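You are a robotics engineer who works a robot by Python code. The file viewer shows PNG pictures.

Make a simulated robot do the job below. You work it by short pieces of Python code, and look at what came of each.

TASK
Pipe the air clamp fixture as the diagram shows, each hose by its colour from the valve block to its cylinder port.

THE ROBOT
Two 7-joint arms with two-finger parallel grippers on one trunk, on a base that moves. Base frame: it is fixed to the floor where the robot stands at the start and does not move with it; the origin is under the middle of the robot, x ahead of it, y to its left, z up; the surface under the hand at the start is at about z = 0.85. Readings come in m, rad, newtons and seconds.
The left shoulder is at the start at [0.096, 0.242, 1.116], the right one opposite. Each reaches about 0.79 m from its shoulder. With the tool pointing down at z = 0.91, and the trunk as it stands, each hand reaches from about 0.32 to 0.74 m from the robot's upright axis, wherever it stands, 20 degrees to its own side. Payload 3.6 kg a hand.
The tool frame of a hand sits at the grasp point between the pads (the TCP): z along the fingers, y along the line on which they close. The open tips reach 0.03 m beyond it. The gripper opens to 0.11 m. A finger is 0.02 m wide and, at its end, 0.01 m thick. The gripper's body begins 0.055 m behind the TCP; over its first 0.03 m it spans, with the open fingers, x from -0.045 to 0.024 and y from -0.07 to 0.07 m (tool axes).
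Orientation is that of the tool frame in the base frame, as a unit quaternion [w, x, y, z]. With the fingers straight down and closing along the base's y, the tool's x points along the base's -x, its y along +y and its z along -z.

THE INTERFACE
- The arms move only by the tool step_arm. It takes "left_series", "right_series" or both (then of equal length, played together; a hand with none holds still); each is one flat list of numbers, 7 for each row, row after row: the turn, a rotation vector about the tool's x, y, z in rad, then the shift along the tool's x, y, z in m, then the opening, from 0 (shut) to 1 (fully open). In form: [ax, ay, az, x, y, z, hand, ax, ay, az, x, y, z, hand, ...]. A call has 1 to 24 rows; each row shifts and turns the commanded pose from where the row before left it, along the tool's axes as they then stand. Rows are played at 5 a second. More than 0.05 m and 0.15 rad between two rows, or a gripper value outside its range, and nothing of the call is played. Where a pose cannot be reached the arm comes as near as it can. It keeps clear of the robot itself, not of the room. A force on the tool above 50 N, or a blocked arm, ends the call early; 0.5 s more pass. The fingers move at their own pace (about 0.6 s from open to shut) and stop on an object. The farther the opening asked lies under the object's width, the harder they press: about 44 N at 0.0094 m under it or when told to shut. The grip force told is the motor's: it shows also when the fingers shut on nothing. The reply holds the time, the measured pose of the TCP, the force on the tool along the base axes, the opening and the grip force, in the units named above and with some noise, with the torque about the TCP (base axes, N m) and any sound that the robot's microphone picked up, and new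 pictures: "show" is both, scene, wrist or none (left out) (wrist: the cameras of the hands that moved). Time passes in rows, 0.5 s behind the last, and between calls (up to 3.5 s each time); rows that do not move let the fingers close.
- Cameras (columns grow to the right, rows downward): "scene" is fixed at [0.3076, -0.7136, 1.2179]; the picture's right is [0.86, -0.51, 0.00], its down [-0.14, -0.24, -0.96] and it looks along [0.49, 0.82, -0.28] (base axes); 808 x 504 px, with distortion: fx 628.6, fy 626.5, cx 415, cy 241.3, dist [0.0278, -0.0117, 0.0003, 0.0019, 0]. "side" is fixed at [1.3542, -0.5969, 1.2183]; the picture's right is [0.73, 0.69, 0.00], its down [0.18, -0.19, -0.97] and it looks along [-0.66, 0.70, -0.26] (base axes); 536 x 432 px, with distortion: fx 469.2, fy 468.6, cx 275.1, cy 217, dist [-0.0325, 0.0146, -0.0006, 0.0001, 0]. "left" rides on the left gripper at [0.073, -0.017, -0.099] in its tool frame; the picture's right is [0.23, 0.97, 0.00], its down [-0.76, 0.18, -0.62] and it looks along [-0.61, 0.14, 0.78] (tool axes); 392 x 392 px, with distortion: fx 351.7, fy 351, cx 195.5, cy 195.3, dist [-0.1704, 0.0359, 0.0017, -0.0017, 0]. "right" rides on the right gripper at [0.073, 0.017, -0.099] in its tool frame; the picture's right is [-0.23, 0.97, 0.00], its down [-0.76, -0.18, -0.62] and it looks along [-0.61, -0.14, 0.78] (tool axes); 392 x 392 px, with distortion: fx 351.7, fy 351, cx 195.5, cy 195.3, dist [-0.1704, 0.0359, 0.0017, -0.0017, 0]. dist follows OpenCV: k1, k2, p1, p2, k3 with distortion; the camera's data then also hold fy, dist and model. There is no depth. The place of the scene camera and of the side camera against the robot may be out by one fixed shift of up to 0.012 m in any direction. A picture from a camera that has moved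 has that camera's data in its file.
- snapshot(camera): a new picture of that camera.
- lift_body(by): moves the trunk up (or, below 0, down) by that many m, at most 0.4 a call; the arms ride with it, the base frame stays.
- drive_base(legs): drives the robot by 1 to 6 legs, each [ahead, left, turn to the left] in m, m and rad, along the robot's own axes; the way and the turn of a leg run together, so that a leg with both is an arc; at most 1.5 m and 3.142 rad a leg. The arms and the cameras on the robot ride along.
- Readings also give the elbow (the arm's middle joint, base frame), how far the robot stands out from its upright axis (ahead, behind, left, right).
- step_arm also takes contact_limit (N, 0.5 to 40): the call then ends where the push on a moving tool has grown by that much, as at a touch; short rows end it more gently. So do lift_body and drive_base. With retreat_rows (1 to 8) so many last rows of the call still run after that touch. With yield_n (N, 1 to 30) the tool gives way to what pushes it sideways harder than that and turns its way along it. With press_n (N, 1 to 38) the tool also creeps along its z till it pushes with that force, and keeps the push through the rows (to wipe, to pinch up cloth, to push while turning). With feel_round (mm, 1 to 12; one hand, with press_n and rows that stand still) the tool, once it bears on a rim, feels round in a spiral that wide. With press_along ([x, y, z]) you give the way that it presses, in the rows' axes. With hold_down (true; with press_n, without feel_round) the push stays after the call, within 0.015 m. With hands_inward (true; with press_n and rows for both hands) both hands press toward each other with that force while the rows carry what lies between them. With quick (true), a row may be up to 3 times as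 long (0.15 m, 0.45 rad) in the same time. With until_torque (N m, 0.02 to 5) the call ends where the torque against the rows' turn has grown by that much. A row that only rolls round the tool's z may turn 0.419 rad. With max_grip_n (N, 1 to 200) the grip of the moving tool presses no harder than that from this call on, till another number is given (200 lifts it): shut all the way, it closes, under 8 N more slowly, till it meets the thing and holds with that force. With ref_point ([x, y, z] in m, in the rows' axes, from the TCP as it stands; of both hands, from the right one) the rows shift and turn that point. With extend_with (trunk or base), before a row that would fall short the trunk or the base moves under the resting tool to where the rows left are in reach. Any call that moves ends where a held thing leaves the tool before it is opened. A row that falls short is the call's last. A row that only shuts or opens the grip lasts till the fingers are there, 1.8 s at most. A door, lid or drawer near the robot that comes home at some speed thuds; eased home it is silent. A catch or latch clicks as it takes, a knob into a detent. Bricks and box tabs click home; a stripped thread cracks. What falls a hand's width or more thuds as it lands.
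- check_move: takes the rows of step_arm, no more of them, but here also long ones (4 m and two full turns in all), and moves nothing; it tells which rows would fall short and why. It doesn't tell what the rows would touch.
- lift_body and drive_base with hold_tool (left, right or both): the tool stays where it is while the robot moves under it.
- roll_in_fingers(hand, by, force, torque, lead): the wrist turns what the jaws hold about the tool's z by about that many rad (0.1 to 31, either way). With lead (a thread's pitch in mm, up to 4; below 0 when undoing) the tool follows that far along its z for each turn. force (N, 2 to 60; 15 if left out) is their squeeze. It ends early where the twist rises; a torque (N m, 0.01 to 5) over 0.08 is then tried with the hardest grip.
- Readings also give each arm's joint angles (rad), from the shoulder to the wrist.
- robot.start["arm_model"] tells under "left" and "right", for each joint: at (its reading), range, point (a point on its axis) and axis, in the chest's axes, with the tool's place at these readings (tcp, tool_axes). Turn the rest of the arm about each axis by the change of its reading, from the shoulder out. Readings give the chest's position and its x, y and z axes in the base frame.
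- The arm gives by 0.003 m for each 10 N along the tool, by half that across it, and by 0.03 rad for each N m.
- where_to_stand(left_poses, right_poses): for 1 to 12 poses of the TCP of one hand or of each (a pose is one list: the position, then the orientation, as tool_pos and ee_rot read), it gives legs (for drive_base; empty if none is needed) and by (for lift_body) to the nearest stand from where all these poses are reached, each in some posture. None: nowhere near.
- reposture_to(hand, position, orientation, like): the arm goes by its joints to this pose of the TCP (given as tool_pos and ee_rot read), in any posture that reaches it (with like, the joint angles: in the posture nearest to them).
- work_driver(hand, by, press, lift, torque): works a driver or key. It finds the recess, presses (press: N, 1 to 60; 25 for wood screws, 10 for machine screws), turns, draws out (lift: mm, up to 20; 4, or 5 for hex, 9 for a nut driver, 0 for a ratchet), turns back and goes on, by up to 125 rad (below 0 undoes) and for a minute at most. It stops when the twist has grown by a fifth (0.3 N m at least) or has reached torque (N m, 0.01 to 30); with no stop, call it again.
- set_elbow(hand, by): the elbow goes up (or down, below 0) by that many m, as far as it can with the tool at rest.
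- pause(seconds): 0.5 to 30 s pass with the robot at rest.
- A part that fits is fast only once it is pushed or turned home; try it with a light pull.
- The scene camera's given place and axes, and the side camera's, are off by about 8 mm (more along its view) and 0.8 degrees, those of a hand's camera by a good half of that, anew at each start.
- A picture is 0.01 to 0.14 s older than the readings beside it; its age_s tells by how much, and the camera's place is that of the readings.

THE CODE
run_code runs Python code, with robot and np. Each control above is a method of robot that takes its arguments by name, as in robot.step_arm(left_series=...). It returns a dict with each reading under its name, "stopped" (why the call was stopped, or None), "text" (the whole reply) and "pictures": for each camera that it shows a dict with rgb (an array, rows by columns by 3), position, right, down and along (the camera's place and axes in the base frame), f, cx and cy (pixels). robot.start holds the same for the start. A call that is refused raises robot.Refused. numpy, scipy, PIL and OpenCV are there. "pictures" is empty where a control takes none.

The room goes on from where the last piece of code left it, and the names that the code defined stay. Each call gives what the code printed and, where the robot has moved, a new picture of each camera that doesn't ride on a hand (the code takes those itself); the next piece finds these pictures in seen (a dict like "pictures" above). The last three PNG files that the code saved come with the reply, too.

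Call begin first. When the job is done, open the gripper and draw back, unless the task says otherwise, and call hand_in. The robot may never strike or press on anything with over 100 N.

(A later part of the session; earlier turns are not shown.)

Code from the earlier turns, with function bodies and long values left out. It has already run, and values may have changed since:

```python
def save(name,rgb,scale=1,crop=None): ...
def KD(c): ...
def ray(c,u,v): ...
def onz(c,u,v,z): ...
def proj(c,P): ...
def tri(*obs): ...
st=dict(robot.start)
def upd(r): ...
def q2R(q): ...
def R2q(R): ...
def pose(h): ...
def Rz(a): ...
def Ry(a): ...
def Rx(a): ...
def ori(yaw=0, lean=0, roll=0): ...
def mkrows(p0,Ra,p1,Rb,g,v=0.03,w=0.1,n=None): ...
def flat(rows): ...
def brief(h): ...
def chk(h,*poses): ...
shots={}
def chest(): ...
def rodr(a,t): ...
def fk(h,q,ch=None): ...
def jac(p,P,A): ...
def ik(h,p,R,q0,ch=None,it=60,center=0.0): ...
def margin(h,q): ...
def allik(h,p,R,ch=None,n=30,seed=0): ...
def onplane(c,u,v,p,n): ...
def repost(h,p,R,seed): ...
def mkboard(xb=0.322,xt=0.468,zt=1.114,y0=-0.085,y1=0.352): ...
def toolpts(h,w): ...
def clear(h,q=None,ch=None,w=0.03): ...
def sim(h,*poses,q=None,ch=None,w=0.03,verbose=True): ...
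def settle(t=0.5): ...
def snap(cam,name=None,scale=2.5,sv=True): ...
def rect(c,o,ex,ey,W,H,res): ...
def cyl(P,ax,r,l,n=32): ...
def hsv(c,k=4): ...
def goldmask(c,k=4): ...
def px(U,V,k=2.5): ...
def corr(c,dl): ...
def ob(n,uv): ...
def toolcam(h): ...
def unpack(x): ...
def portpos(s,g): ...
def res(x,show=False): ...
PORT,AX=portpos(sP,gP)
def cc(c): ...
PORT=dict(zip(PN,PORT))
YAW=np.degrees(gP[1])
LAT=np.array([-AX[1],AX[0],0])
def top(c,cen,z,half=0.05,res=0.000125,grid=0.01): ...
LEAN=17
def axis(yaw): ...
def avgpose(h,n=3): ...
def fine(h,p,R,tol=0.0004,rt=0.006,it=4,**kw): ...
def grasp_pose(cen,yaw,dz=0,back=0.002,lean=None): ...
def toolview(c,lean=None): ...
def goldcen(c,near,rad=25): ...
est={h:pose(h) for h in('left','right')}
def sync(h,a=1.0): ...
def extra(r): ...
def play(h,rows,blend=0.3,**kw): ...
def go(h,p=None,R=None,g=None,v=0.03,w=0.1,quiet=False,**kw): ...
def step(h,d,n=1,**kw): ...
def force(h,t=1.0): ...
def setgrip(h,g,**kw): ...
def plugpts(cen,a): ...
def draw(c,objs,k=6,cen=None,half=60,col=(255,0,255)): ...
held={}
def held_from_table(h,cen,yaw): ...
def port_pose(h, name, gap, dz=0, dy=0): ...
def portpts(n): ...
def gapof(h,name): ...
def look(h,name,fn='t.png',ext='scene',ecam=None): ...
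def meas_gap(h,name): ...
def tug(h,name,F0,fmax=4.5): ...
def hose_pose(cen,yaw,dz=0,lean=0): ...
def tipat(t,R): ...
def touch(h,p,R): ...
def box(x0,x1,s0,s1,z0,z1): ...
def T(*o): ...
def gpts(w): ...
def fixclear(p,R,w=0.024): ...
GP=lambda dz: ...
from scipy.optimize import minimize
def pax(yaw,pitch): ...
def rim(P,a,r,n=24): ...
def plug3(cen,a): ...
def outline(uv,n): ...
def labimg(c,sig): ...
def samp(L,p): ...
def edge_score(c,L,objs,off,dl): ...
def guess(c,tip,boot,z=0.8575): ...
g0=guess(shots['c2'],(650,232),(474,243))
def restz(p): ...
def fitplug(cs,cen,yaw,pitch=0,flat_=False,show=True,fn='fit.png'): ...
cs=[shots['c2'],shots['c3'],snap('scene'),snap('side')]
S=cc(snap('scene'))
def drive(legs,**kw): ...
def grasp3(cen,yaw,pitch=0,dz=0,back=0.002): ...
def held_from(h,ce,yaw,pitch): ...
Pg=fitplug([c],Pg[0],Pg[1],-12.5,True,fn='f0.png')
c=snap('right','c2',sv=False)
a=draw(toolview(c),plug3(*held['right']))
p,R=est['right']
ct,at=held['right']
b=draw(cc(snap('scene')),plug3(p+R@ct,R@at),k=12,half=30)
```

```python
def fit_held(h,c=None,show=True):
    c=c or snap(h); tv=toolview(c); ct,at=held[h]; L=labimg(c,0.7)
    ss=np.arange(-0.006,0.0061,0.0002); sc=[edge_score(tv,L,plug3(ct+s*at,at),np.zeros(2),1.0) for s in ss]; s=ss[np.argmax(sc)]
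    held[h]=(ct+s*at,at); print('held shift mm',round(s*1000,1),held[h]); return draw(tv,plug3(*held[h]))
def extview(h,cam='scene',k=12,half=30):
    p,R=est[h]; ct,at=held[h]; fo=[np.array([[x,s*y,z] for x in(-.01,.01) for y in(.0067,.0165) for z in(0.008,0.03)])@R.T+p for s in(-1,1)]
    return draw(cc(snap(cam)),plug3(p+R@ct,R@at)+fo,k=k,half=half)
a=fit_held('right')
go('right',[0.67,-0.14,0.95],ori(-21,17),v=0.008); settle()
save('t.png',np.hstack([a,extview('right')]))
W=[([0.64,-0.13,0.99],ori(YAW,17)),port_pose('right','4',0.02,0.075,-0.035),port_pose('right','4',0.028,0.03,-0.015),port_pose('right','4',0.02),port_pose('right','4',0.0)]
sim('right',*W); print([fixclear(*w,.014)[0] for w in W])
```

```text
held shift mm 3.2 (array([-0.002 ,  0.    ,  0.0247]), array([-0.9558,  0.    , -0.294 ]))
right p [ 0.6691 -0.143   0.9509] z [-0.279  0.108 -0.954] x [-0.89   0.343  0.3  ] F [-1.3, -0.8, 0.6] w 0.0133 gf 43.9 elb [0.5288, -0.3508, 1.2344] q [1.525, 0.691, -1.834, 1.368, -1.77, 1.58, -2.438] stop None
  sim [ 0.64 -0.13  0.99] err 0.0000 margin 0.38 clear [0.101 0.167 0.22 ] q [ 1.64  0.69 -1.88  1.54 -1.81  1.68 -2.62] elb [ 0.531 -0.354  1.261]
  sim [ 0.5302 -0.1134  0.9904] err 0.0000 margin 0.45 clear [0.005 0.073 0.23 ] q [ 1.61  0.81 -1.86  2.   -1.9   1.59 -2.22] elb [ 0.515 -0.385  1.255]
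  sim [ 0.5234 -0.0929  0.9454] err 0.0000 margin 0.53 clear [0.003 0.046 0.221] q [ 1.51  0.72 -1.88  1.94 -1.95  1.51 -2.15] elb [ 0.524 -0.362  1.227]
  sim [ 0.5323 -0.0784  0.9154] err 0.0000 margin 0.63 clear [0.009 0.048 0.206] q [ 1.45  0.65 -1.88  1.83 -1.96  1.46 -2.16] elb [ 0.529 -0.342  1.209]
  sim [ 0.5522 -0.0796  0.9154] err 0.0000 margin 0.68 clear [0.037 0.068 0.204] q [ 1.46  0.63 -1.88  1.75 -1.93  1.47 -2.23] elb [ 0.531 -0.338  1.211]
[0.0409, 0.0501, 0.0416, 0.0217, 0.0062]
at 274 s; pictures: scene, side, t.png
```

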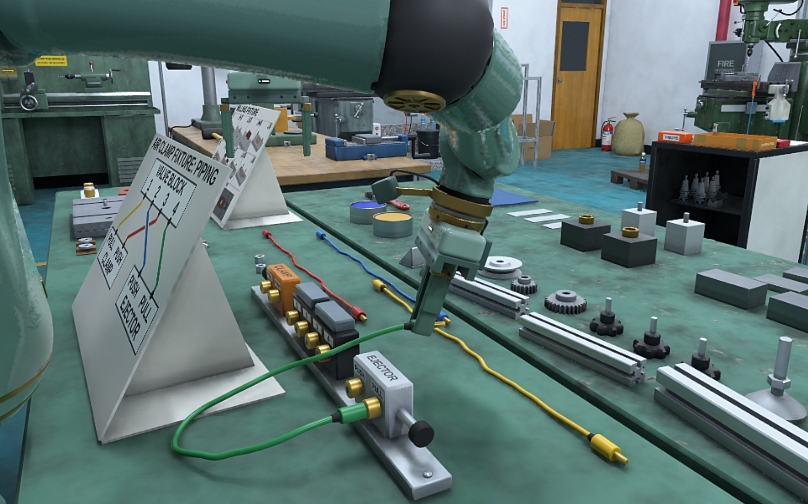

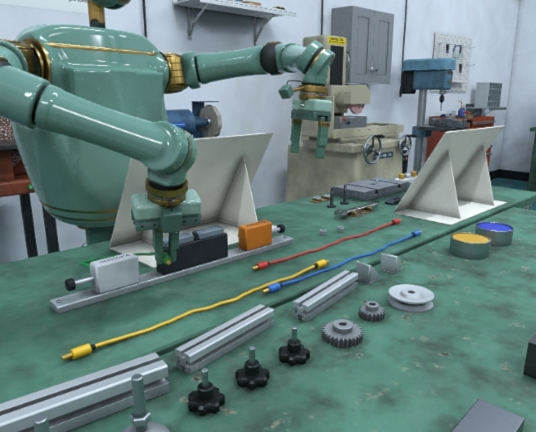

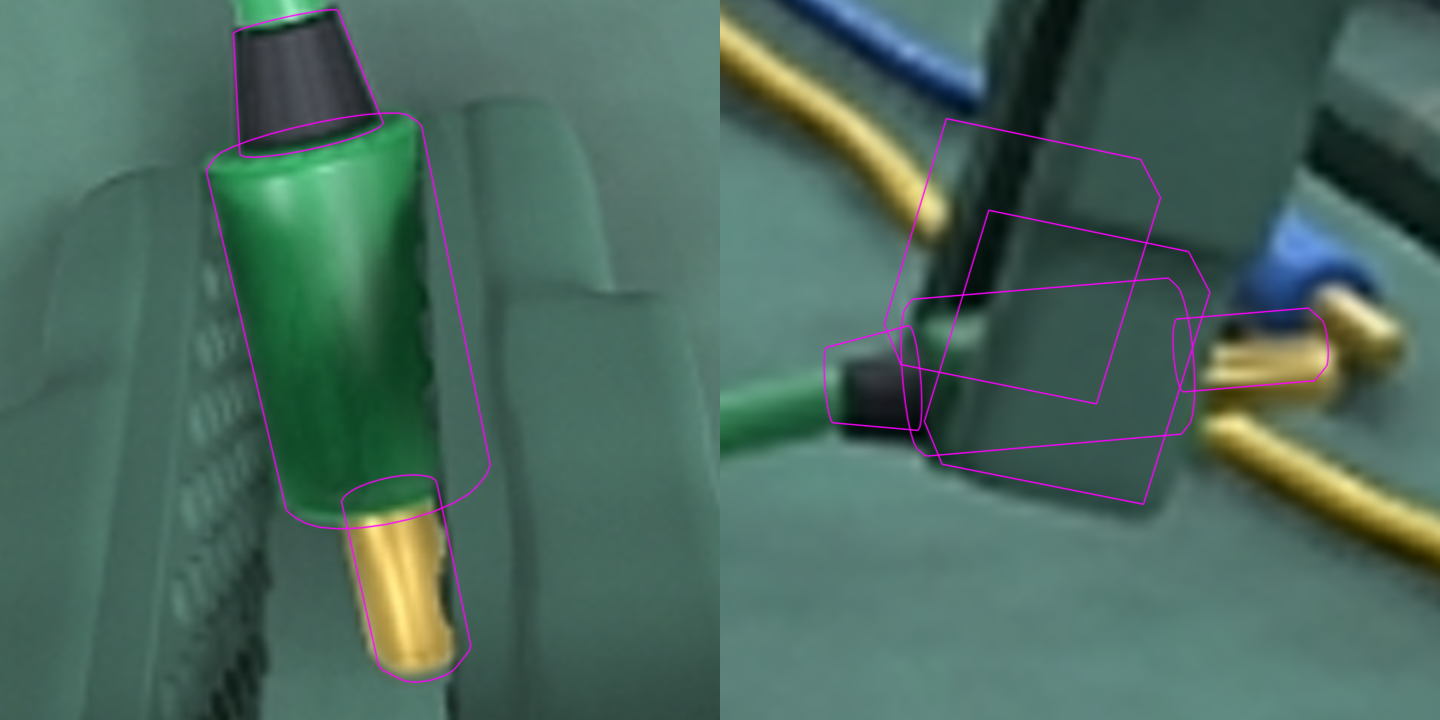

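```python
def set_held(h,x,z,L): held[h]=(np.array([x,0,z]),np.array([-np.cos(np.radians(L)),0,-np.sin(np.radians(L))]))
set_held('right',-0.002,0.0255,16.3)
def port_pose(h,name,gap,dz=0,dy=0,xl=0,roll=0,dyaw=0):
    ct,at=held[h]; L=np.degrees(np.arctan2(-at[2],-at[0])); R=Rz(YAW+dyaw)@Rx(roll)@ori(0,L+xl)
    cen=PORT[name]-AX*(gap+0.013)+LAT*dy+[0,0,dz]
    return cen-R@ct,R
def approach(h,n,dy=0): return [port_pose(h,n,-0.02,0.075,dy,xl=8),port_pose(h,n,0.012,0.055,dy/2,xl=11),port_pose(h,n,0.02,0.02,0,xl=9),port_pose(h,n,0.018,0.0)]
def run(h,W,v=0.005,w=0.04,cl=None,thr=0.012):
    for x in W:
        r=go(h,*x,v=v,w=w,quiet=True,**({'contact_limit':cl} if cl else {})); print(pose(h)[0],st[h+'_contact_force'],'clear',clear(h),'margin',round(margin(h,np.array(st[h+'_joint angles'])),2))
        if r['stopped']: return False
    return True
W=[([0.65,-0.125,0.985],ori(-8,20))]+approach('right','4',-0.02)
ok,_=sim('right',*W); print([fixclear(*w,.014)[0] for w in W]); assert ok
run('right',W[:1],v=0.01); run('right',W[1:],cl=5); settle(); look('right','4')
```

```text
sim [ 0.65  -0.125  0.985] err 0.0000 margin 0.37 clear [0.12  0.175 0.218] q [ 1.61  0.66 -1.87  1.43 -1.76  1.7  -2.63] elb [ 0.535 -0.343  1.254]
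  sim [ 0.5743 -0.101   0.9902] err 0.0000 margin 0.41 clear [0.053 0.124 0.221] q [ 1.6   0.69 -1.85  1.7  -1.75  1.69 -2.47] elb [ 0.531 -0.353  1.252]
  sim [ 0.5442 -0.0892  0.9697] err 0.0000 margin 0.57 clear [0.028 0.096 0.216] q [ 1.54  0.67 -1.85  1.74 -1.75  1.65 -2.4 ] elb [ 0.531 -0.349  1.234]
  sim [ 0.536  -0.0787  0.935 ] err 0.0000 margin 0.64 clear [0.024 0.077 0.205] q [ 1.47  0.64 -1.86  1.74 -1.8   1.56 -2.33] elb [ 0.532 -0.338  1.215]
  sim [ 0.5342 -0.0785  0.9162] err 0.0000 margin 0.68 clear [0.02  0.05  0.206] q [ 1.45  0.65 -1.89  1.83 -1.97  1.46 -2.15] elb [ 0.53  -0.342  1.211]
[0.0439, 0.026, 0.0345, 0.0255, 0.0233]
[ 0.6476 -0.1258  0.9854] [-0.7, 0.2, -0.7] clear [0.117 0.174 0.22 ] margin 0.39
[ 0.5729 -0.0997  0.9902] [0.4, 0.6, 0.1] clear [0.051 0.122 0.223] margin 0.54
[ 0.5425 -0.0896  0.9696] [0.6, 1.2, -0.4] clear [0.025 0.093 0.216] margin 0.61
[ 0.5362 -0.0773  0.9347] [-0.3, 0.5, 0.1] clear [0.028 0.077 0.203] margin 0.67
[ 0.5352 -0.0789  0.9154] [0.6, 0.0, -0.4] clear [0.022 0.051 0.206] margin 0.68
est gap,lat,z mm [17.7 -0.1 -0.2]
at 285 s; pictures: scene, side, t.png
```

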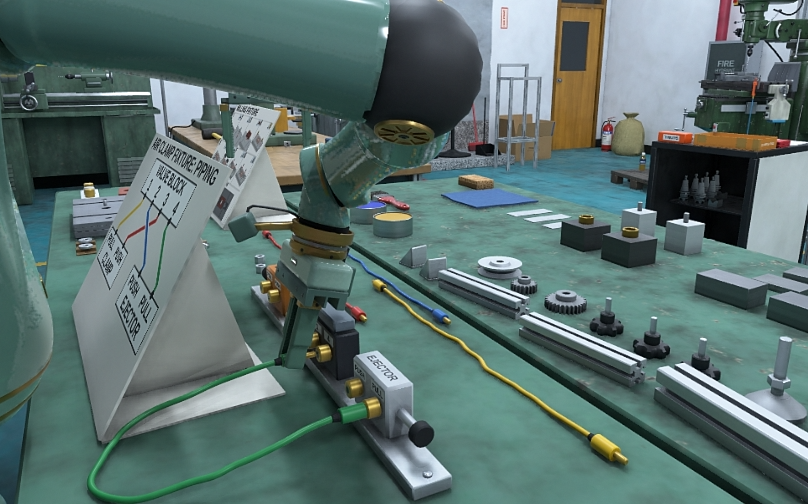

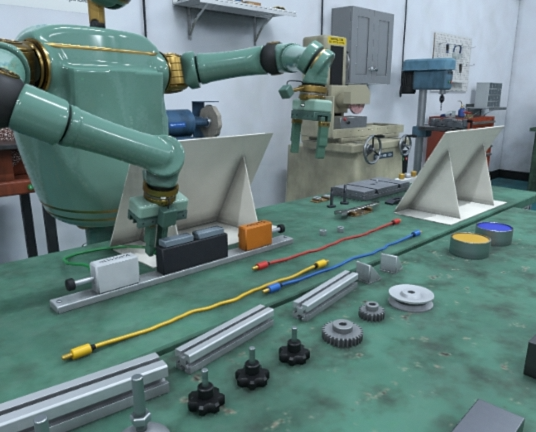

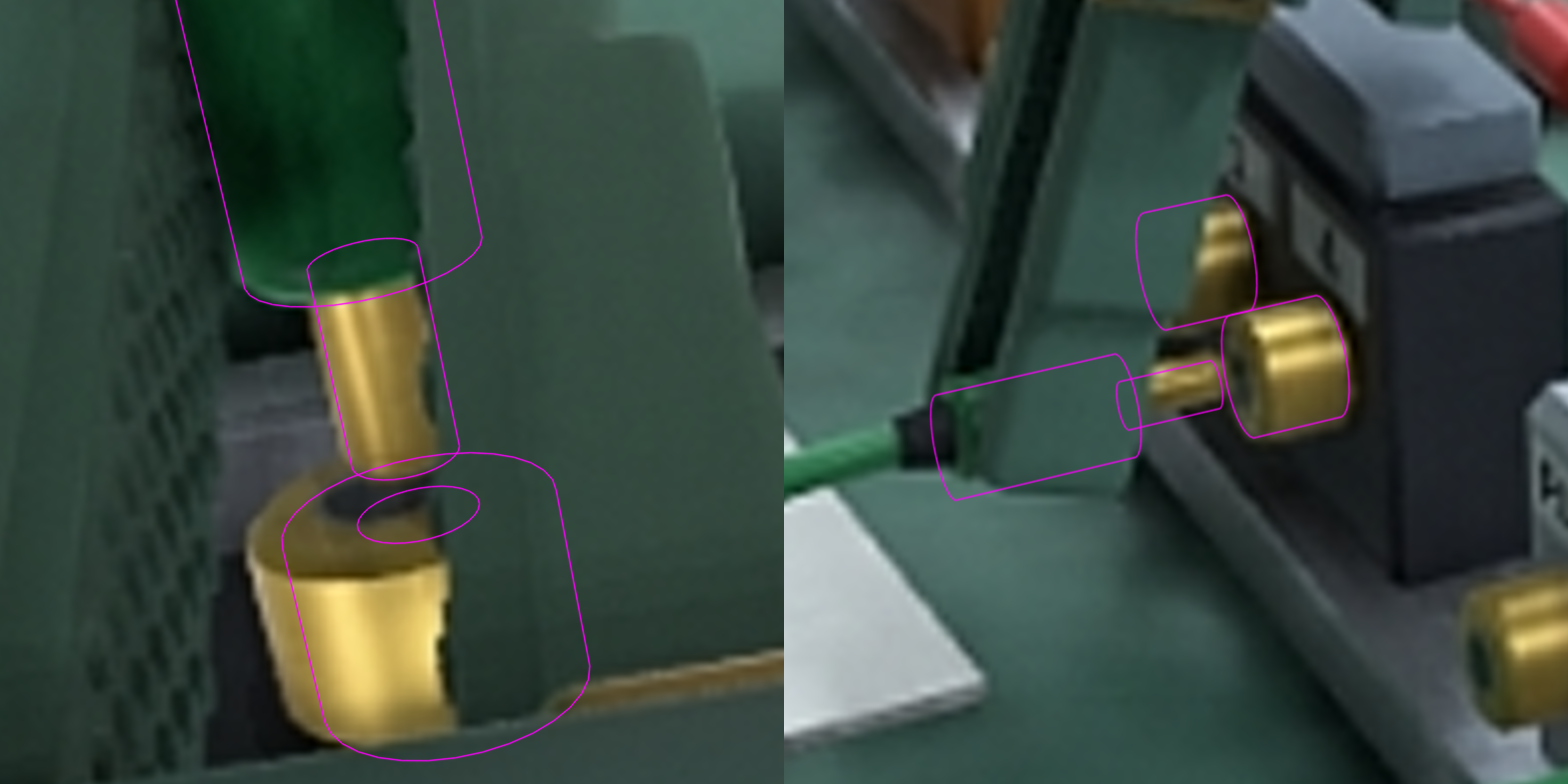

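```python
def push(h,name,fmax=20):
    F0=force(h,1.0); snapd=False; g0=gapof(h,name)[0]*1000
    for i in range(22):
        r=step(h,(0.0015 if i<5 else 0.002)*AX,2,blend=0); hd=r.get('heard'); F=force(h,0.6)-F0; hd=hd or st.get('heard'); st.pop('heard',None); g=meas_gap(h,name)
        print(i,g.round(1),F.round(1),hd or '')
        if hd and 'snap' in str(hd): snapd=True
        if g[0]>11.5 and np.linalg.norm(F)>7.5: print('blocked at the mouth'); break
        if snapd and -F@AX>13: break
        if np.linalg.norm(F)>fmax: break
    return F0,snapd
st.pop('heard',None)
step('right',-0.0016*LAT+0.001*AX,2,blend=0); settle(); look('right','4','t0.png')
```

```text
est gap,lat,z mm [16.7 -1.7 -0.2]
at 286 s; pictures: scene, side, t0.png
```

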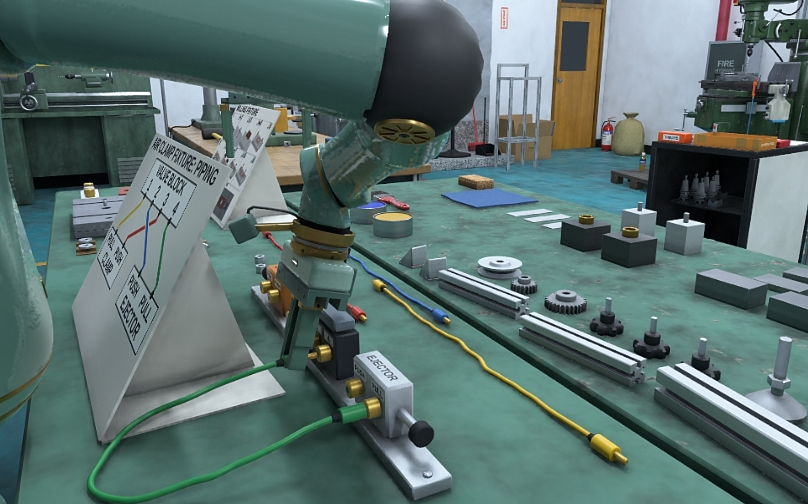

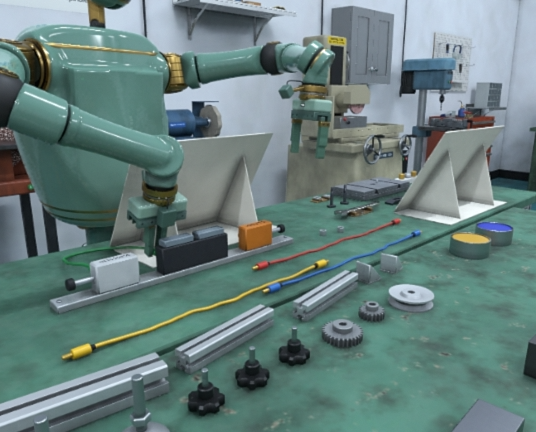

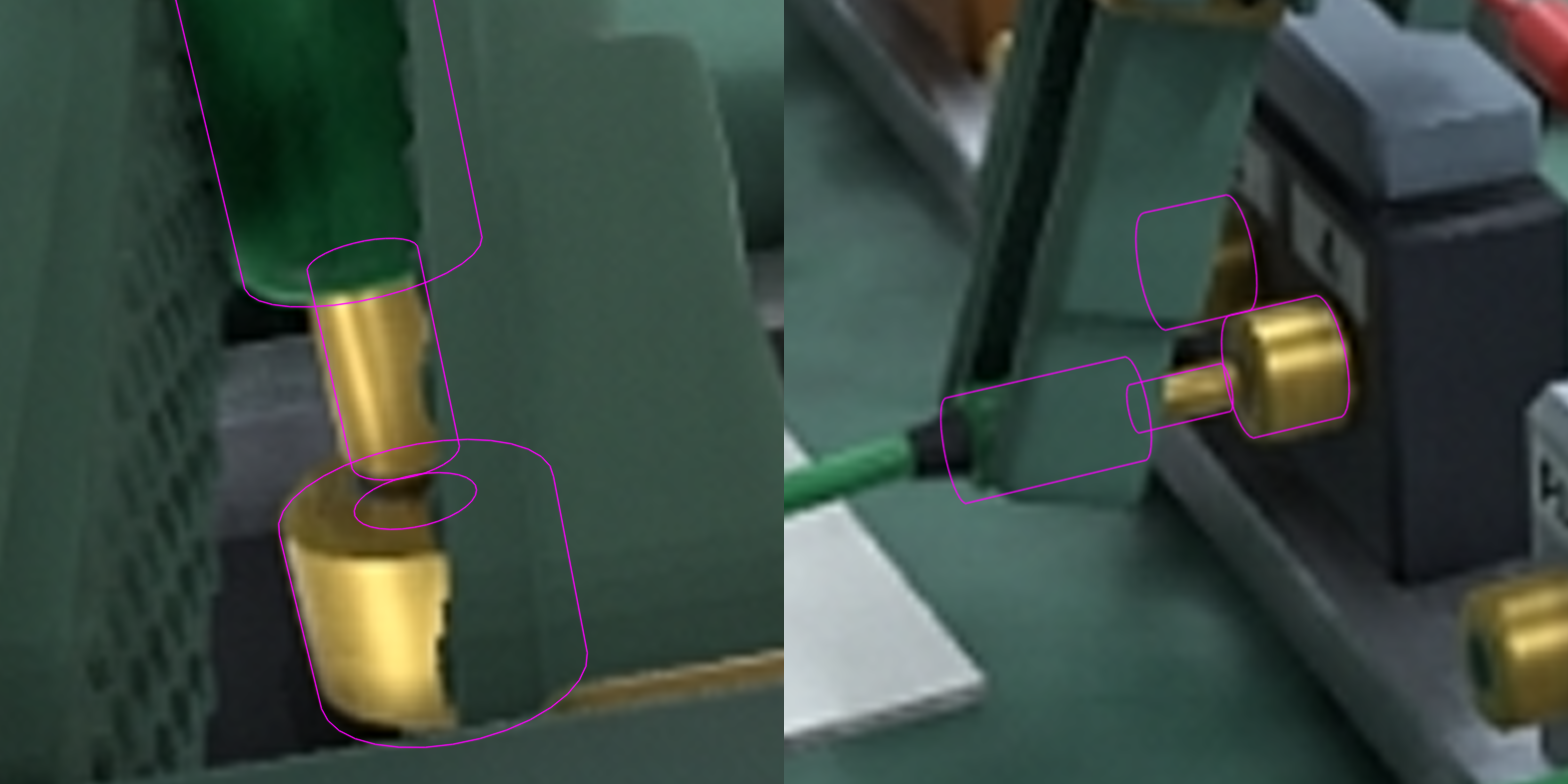

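```python
step('right',0.0003*LAT,1,blend=0)
F0,sn=push('right','4')
if sn: tug('right','4',F0)
look('right','4','t0.png')
```

```text
0 [16.3 -1.7  0.9] [ 0.3 -0.3 -0.4] 
1 [12.8 -1.2 -0.6] [-0.4  0.6 -0.8] 
2 [11.7  0.7 -0.2] [ 0.2  1.2 -2. ] 
3 [11.8 -1.6 -0.4] [-2.   2.2 -2. ] 
4 [10.4 -1.1 -0.6] [-2.2  3.1  0.9] 
5 [ 8.2 -0.9 -0.6] [-3.   2.8  0.9] 
6 [ 6.6  0.4 -0.7] [-5.6  0.8  2.7] 
7 [ 6.2 -0.9 -1.8] [-8.6  0.8  1.8] 
8 [ 5.4 -0.5 -0.6] [-10.3   0.2   4.2] 
9 [ 5.1 -0.5 -0.5] [-12.2   0.4   2.9] 
10 [ 5.  -0.7 -0.8] [-15.4   2.1   3.1] 
MSG heard: snap
11 [ 1.7  0.  -0.6] [-12.4   3.    1.9] snap
12 [ 1.8 -0.  -0.7] [-13.8   2.5   0. ] 
tug [ 1.8 -0.  -0.7] [-14.4   2.4  -0.6]
tug [ 1.7 -0.1 -0.7] [-8.8  3.3 -0.5]
tug [ 1.7  0.  -0.8] [-2.   0.8  1.4]
tug [ 1.8 -0.1 -0.8] [ 0.8  3.4 -1.7]
tug [ 1.7 -0.  -0.8] [4.7 2.1 1.1]
relaxed [ 1.8 -0.1 -0.7] [ 1.1  3.2 -2. ]
est gap,lat,z mm [ 1.8 -0.1 -0.7]
at 310 s; pictures: scene, side, t0.png
```

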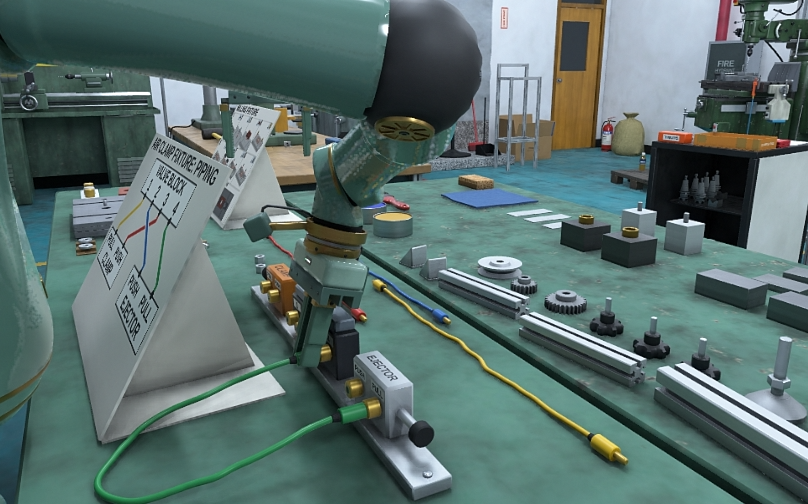

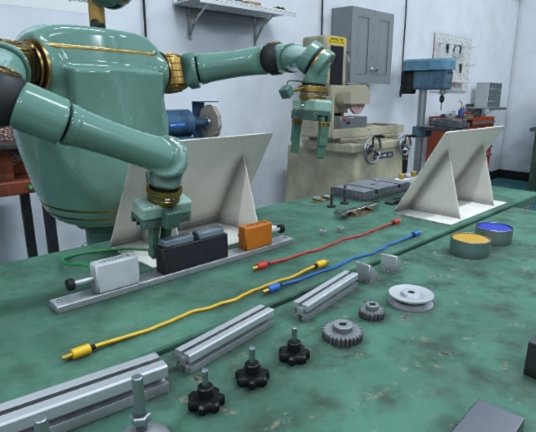

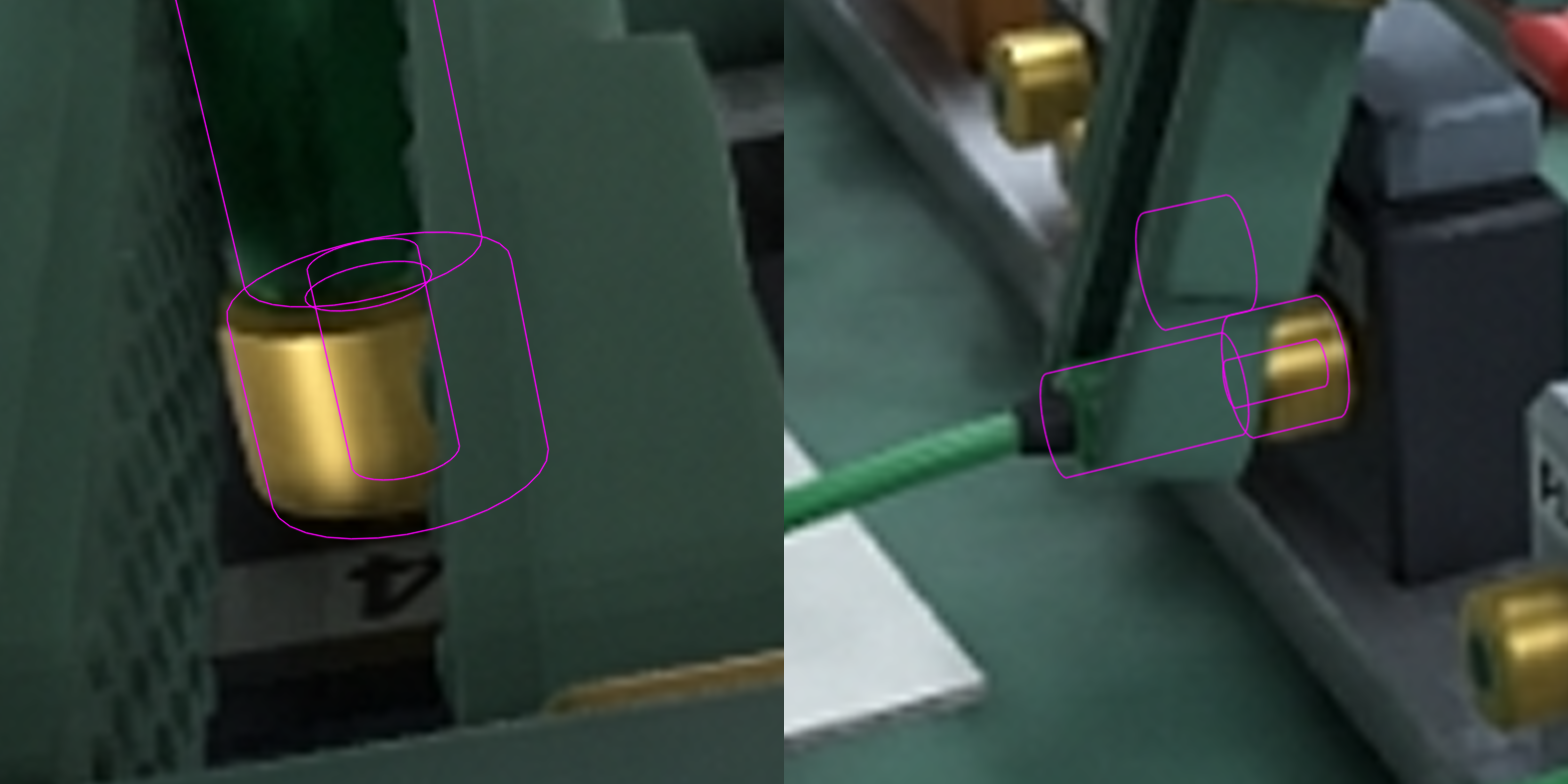

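```python
def release(h):
    setgrip(h,0.2); sync(h); p,R=est[h]
    r=step(h,-0.03*R[:,2],8,contact_limit=4); assert not r['stopped']
    p,R=est[h]; return run(h,[(p+[0.025,0,0.035],Rz(YAW)@ori(0,22)),(p+[0.07,0,0.06],Rz(YAW)@ori(0,17))],v=0.008)
release('right'); settle(); snap('right','c1')
go('right',[0.62,-0.28,1.03],ori(-70,15),g=0.5,v=0.02)
drive([[-0.003,0,-0.42]],hold_tool='both'); brief('left');brief('right')
W=[([0.72,0.22,1.0],ori(87,17))]; ok,_=sim('left',*W,grasp3([0.772,0.175],87,0,0.04),grasp3([0.772,0.175],87))
go('left',*W[0],g=0.6,v=0.02); settle(); snap('left','c2')
```

```text
grip right 0.0223 0.0
[ 0.584  -0.0799  0.979 ] [-0.4, -1.2, 1.2] clear [0.055 0.118 0.214] margin 0.57
[ 0.63   -0.08    1.0038] [0.4, 0.6, -0.3] clear [0.092 0.15  0.214] margin 0.49
right p [ 0.6173 -0.2797  1.0312] z [-0.093  0.247 -0.965] x [-0.326  0.908  0.264] F [0.9, -0.2, 0.3] w 0.0553 gf 0.0 elb [0.4058, -0.4979, 1.2667] q [1.635, 1.316, -1.742, 1.861, -1.827, 1.548, -1.686] stop None
drive None [0.1461, 0.0009, -0.227] [0.1751, -0.007, 1.2743]
left p [0.6389 0.2954 1.1015] z [-0.026 -0.081 -0.996] x [-0.354 -0.931  0.085] F [0.3, -0.3, -0.2] w 0.1097 gf 0.1 elb [0.4162, 0.4899, 1.294] q [1.976, 1.323, -1.888, 1.871, 2.299, -1.826, 2.543] stop None
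right p [ 0.6159 -0.2816  1.0303] z [-0.088  0.244 -0.966] x [-0.327  0.909  0.259] F [0.4, 0.4, 0.2] w 0.0553 gf 0.0 elb [0.3773, -0.4513, 1.2587] q [1.639, 0.578, -1.74, 1.363, -1.763, 1.611, -1.892] stop None
  sim [0.72 0.22 1.  ] err 0.0000 margin 0.47 clear [0.101 0.101 0.112] q [ 1.66  1.01 -1.88  1.46  2.24 -1.31  2.46] elb [0.489 0.425 1.265]
  sim [0.7724 0.1818 0.9218] err 0.0000 margin 0.57 clear [0.179 0.063 0.06 ] q [ 1.46  0.71 -1.83  1.01  2.3  -1.23  2.25] elb [0.532 0.346 1.216]
  sim [0.7724 0.1818 0.8818] err 0.0000 margin 0.56 clear [0.209 0.042 0.038] q [ 1.36  0.65 -1.81  0.89  2.3  -1.18  2.15] elb [0.532 0.329 1.191]
left p [0.7182 0.2208 0.9996] z [-0.018 -0.292 -0.956] x [-0.052 -0.955  0.293] F [0.6, -0.2, 0.0] w 0.0662 gf 0.0 elb [0.4884, 0.4291, 1.2654] q [1.648, 1.026, -1.855, 1.482, 2.232, -1.323, 2.471] stop None
at 327 s; pictures: scene, side, c1.png, c2.png
```

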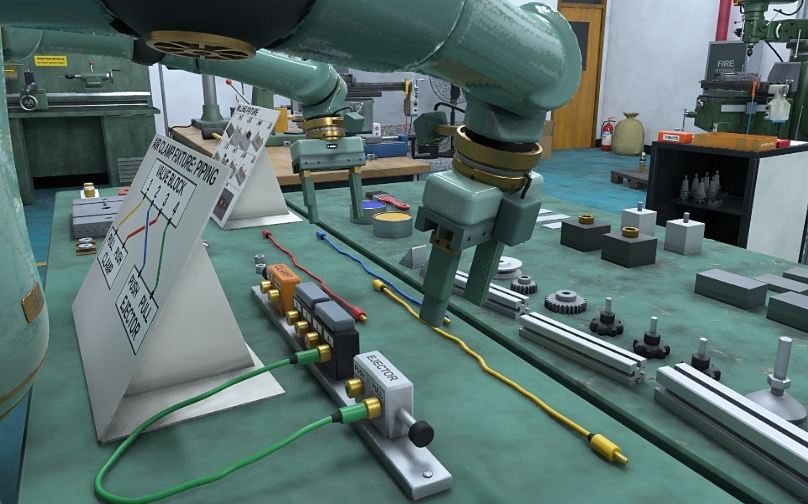

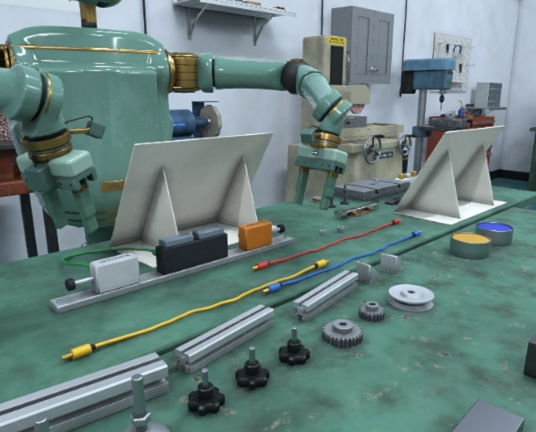

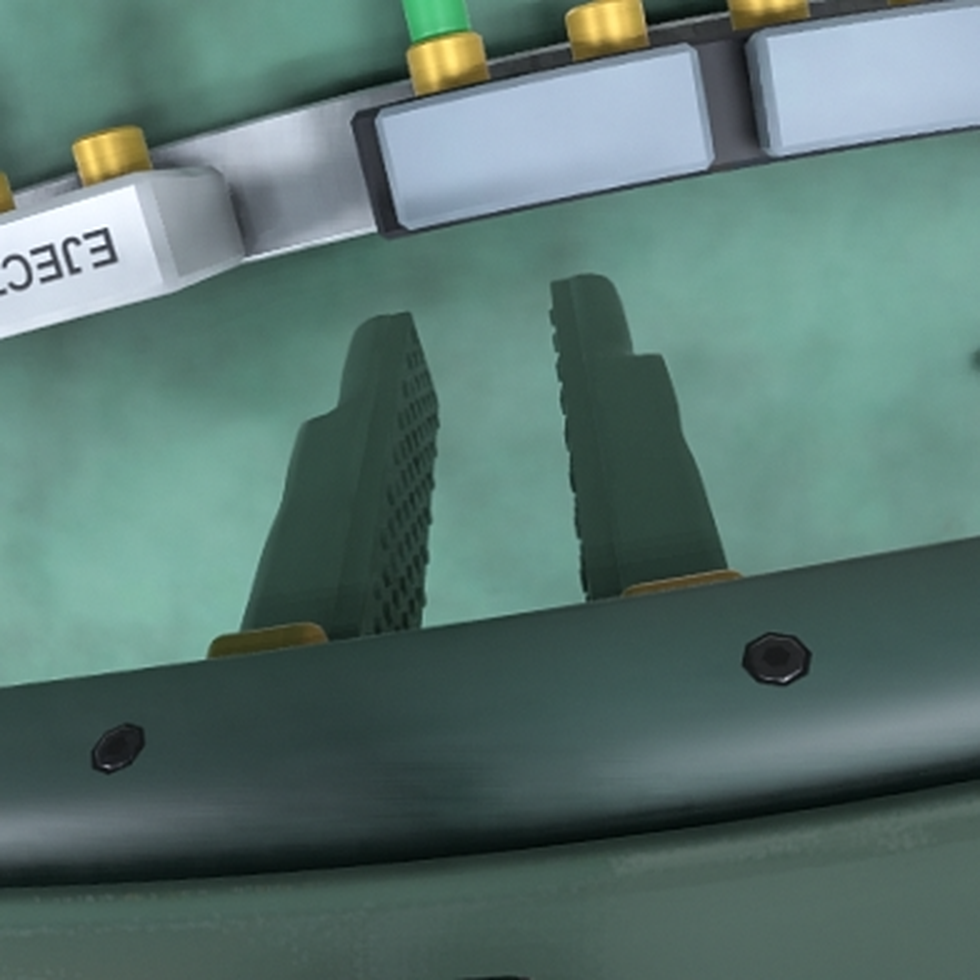

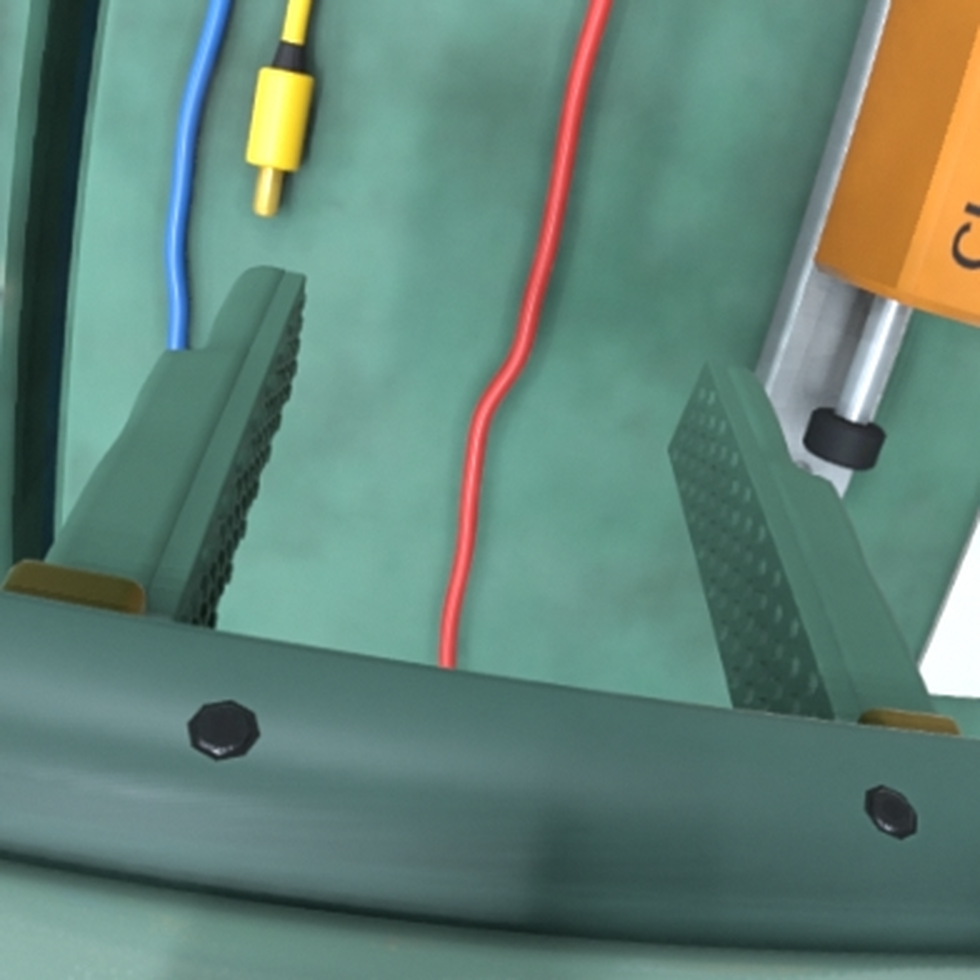

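```python
g0=guess(shots['c2'],(265,215),(293,43)); Py=fitplug([shots['c2']],*g0,0,True,show=False)
upd(robot.set_elbow(hand='left',by=0.03)); sync('left'); brief('left')
ok,_=sim('left',grasp3(*Py,0.05),grasp3(*Py)); assert ok
go('left',*grasp3(*Py,0.05),g=0.22,v=0.015); print(clear('left')); settle(); c1=snap('left')
go('left',*grasp3(*Py,0.02),v=0.006); print(clear('left')); settle(); c2=snap('left','c1')
Py=fitplug([c1,c2],Py[0],Py[1],0,True,fn='f0.png')
fitplug([shots['c2'],c1,c2,snap('side')],Py[0],Py[1],0,False,fn='f1.png')
```

```text
plug [0.7751 0.1788 0.8575] yaw 86.6 pitch 0.0 off [-0. -0.] score 2353
left p [0.7183 0.2206 0.9999] z [-0.016 -0.293 -0.956] x [-0.052 -0.954  0.294] F [0.2, 0.5, 0.1] w 0.0662 gf 0.0 elb [0.4939, 0.4218, 1.2926] q [1.826, 0.984, -2.128, 1.48, 2.327, -1.192, 2.381] stop None
  sim [0.7755 0.1855 0.9318] err 0.0000 margin 0.41 clear [0.179 0.086 0.081] q [ 1.57  0.69 -2.04  1.01  2.45 -1.16  2.17] elb [0.538 0.341 1.238]
  sim [0.7755 0.1855 0.8818] err 0.0000 margin 0.39 clear [0.212 0.056 0.051] q [ 1.44  0.62 -2.01  0.86  2.47 -1.12  2.06] elb [0.539 0.321 1.204]
left p [0.7759 0.1853 0.9314] z [-0.019 -0.291 -0.957] x [-0.051 -0.955  0.291] F [-0.6, -0.4, -0.2] w 0.0246 gf 0.2 elb [0.5382, 0.3392, 1.2378] q [1.562, 0.695, -2.021, 1.009, 2.438, -1.175, 2.183] stop None
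[0.227 0.085 0.079]
left p [0.7765 0.1868 0.9025] z [-0.019 -0.291 -0.957] x [-0.051 -0.955  0.291] F [0.1, 0.2, 0.9] w 0.0246 gf 0.0 elb [0.5381, 0.3303, 1.2147] q [1.487, 0.661, -1.997, 0.93, 2.436, -1.147, 2.126] stop None
[0.219 0.068 0.063]
plug [0.7752 0.1775 0.8575] yaw 86.7 pitch 0.0 off [-0.8  0.  -0.5 -0.7] score 3721
plug [0.7749 0.1777 0.8575] yaw 86.7 pitch -0.0 off [-0.5  1.6 -1.3 -0.3 -1.1 -1.1  0.   1.7] score 7356
at 333 s; pictures: scene, side, c1.png, f0.png, f1.png
```

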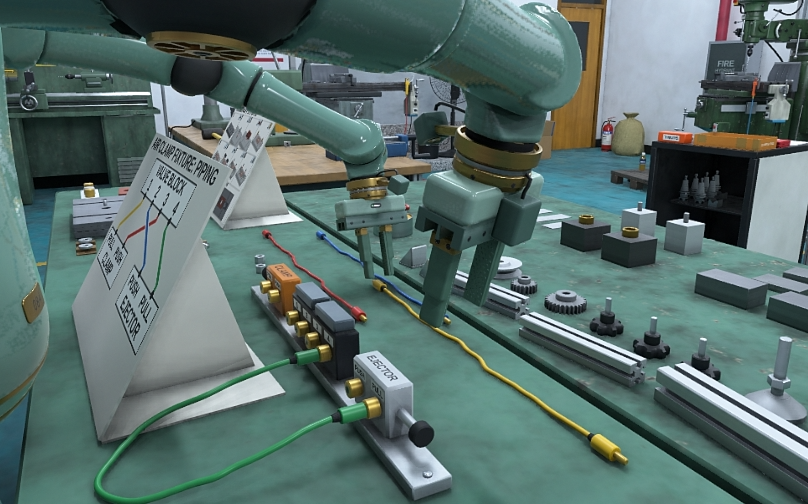

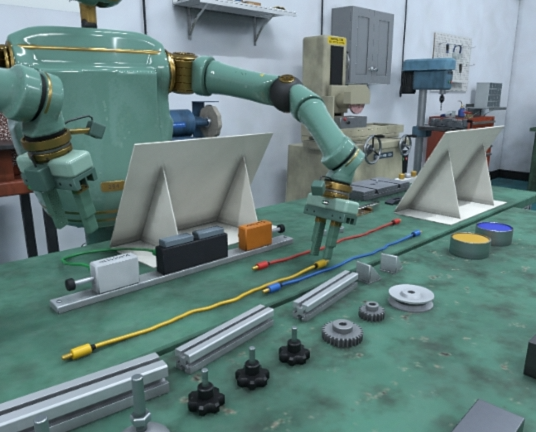

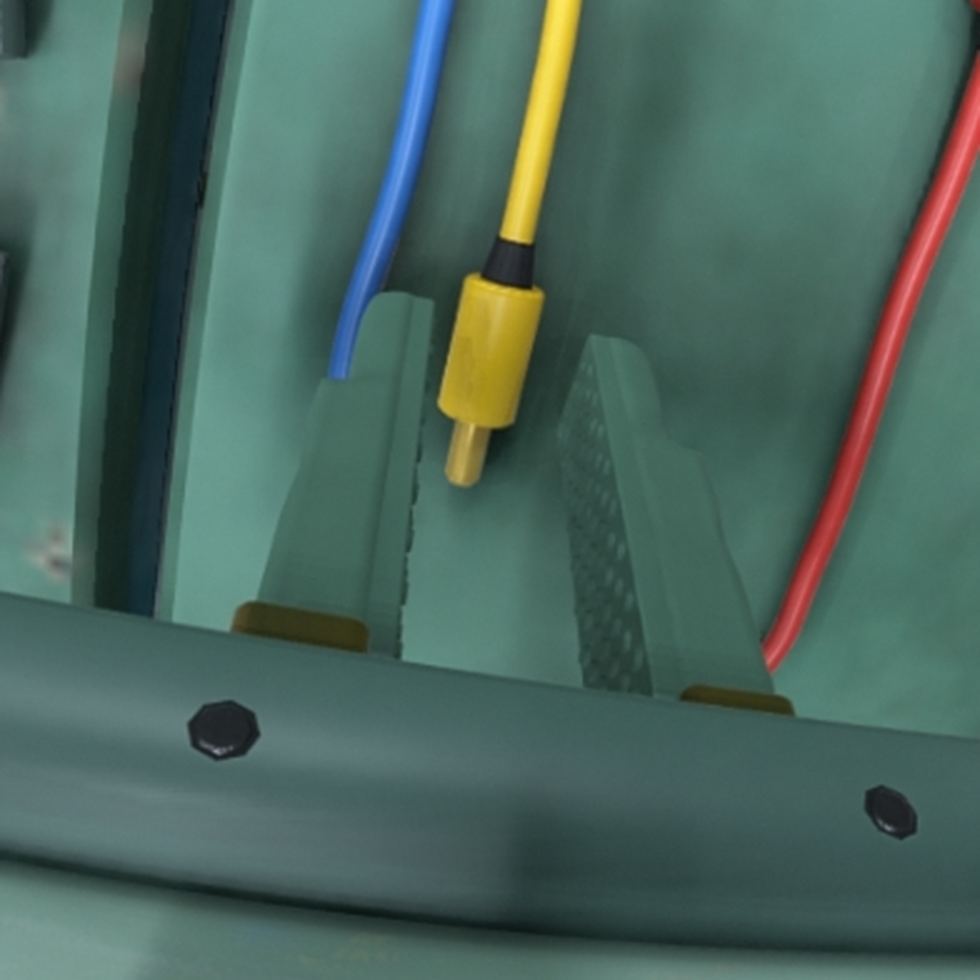

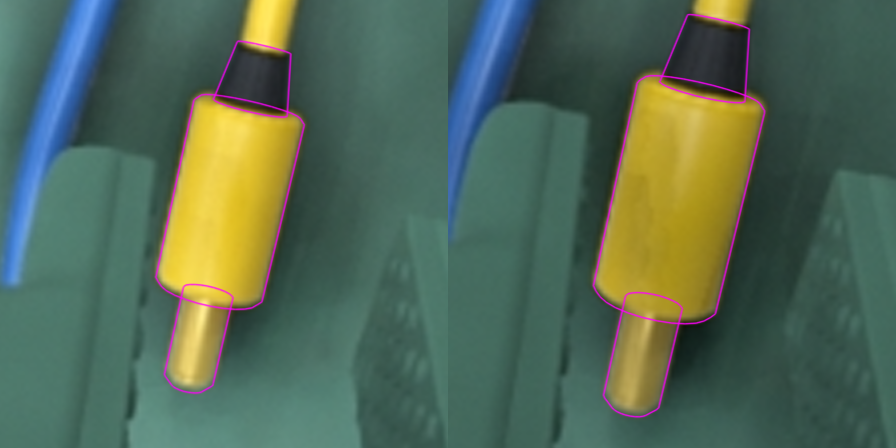

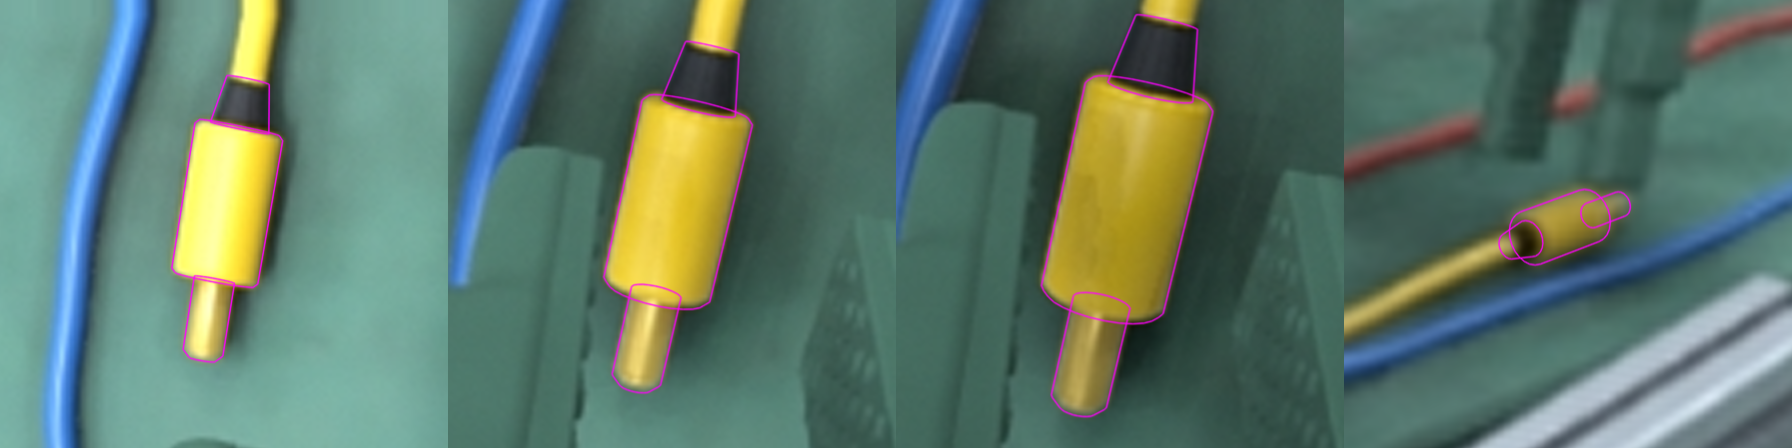

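```python
print(onz(cc(c2),*px(372,270),.853),onz(cc(c2),*px(340,370),.853))
def grab(h,P,shift=(0,0,0),g=0.18):
    p,R=grasp3(*P); p=p+np.array(shift)
    go(h,p+[0,0,0.014],R,g=g,v=0.004,quiet=True); settle(1.0)
    r=go(h,p+[0,0,0.004],R,v=0.002,quiet=True,contact_limit=3); assert not r['stopped']
    r=go(h,p-[0,0,0.004],R,v=0.0006,contact_limit=3,quiet=True); dz=(pose(h)[0]-p)*1000; print('touch',dz.round(1),st[h+'_gripper_width'])
    assert r['stopped'] and dz[2]<2.5
    step(h,[0,0,0.0006],blend=0); setgrip(h,0.0,max_grip_n=200)
    L=LEAN; set_held(h,-0.002,0.0258,L); a=fit_held(h)
    step(h,[0,0,0.015],4); settle(); b=fit_held(h); save('held.png',np.hstack([a,b])); brief(h)
grab('left',Py,(-0.001,0,0))
```

```text
[0.7992 0.166  0.853 ] [0.8029 0.1859 0.853 ]
STOPPED stopped in row 10 (left hand): the force on the tool changed by as much as was asked; the commanded pose now lies on the row's line, as far along as the tool got
touch [-0.1 -0.3 -0.4] 0.0195
grip left 0.0132 43.6
held shift mm 1.2 (array([-0.0031,  0.    ,  0.0254]), array([-0.9563,  0.    , -0.2924]))
held shift mm 0.2 (array([-0.0033,  0.    ,  0.0254]), array([-0.9563,  0.    , -0.2924]))
left p [0.7749 0.1847 0.8969] z [-0.012 -0.295 -0.955] x [-0.052 -0.954  0.295] F [0.2, -0.2, -0.6] w 0.0132 gf 44.0 elb [0.5376, 0.335, 1.2121] q [1.473, 0.667, -1.981, 0.942, 2.412, -1.129, 2.128] stop None
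at 341 s; pictures: scene, side, held.png
```

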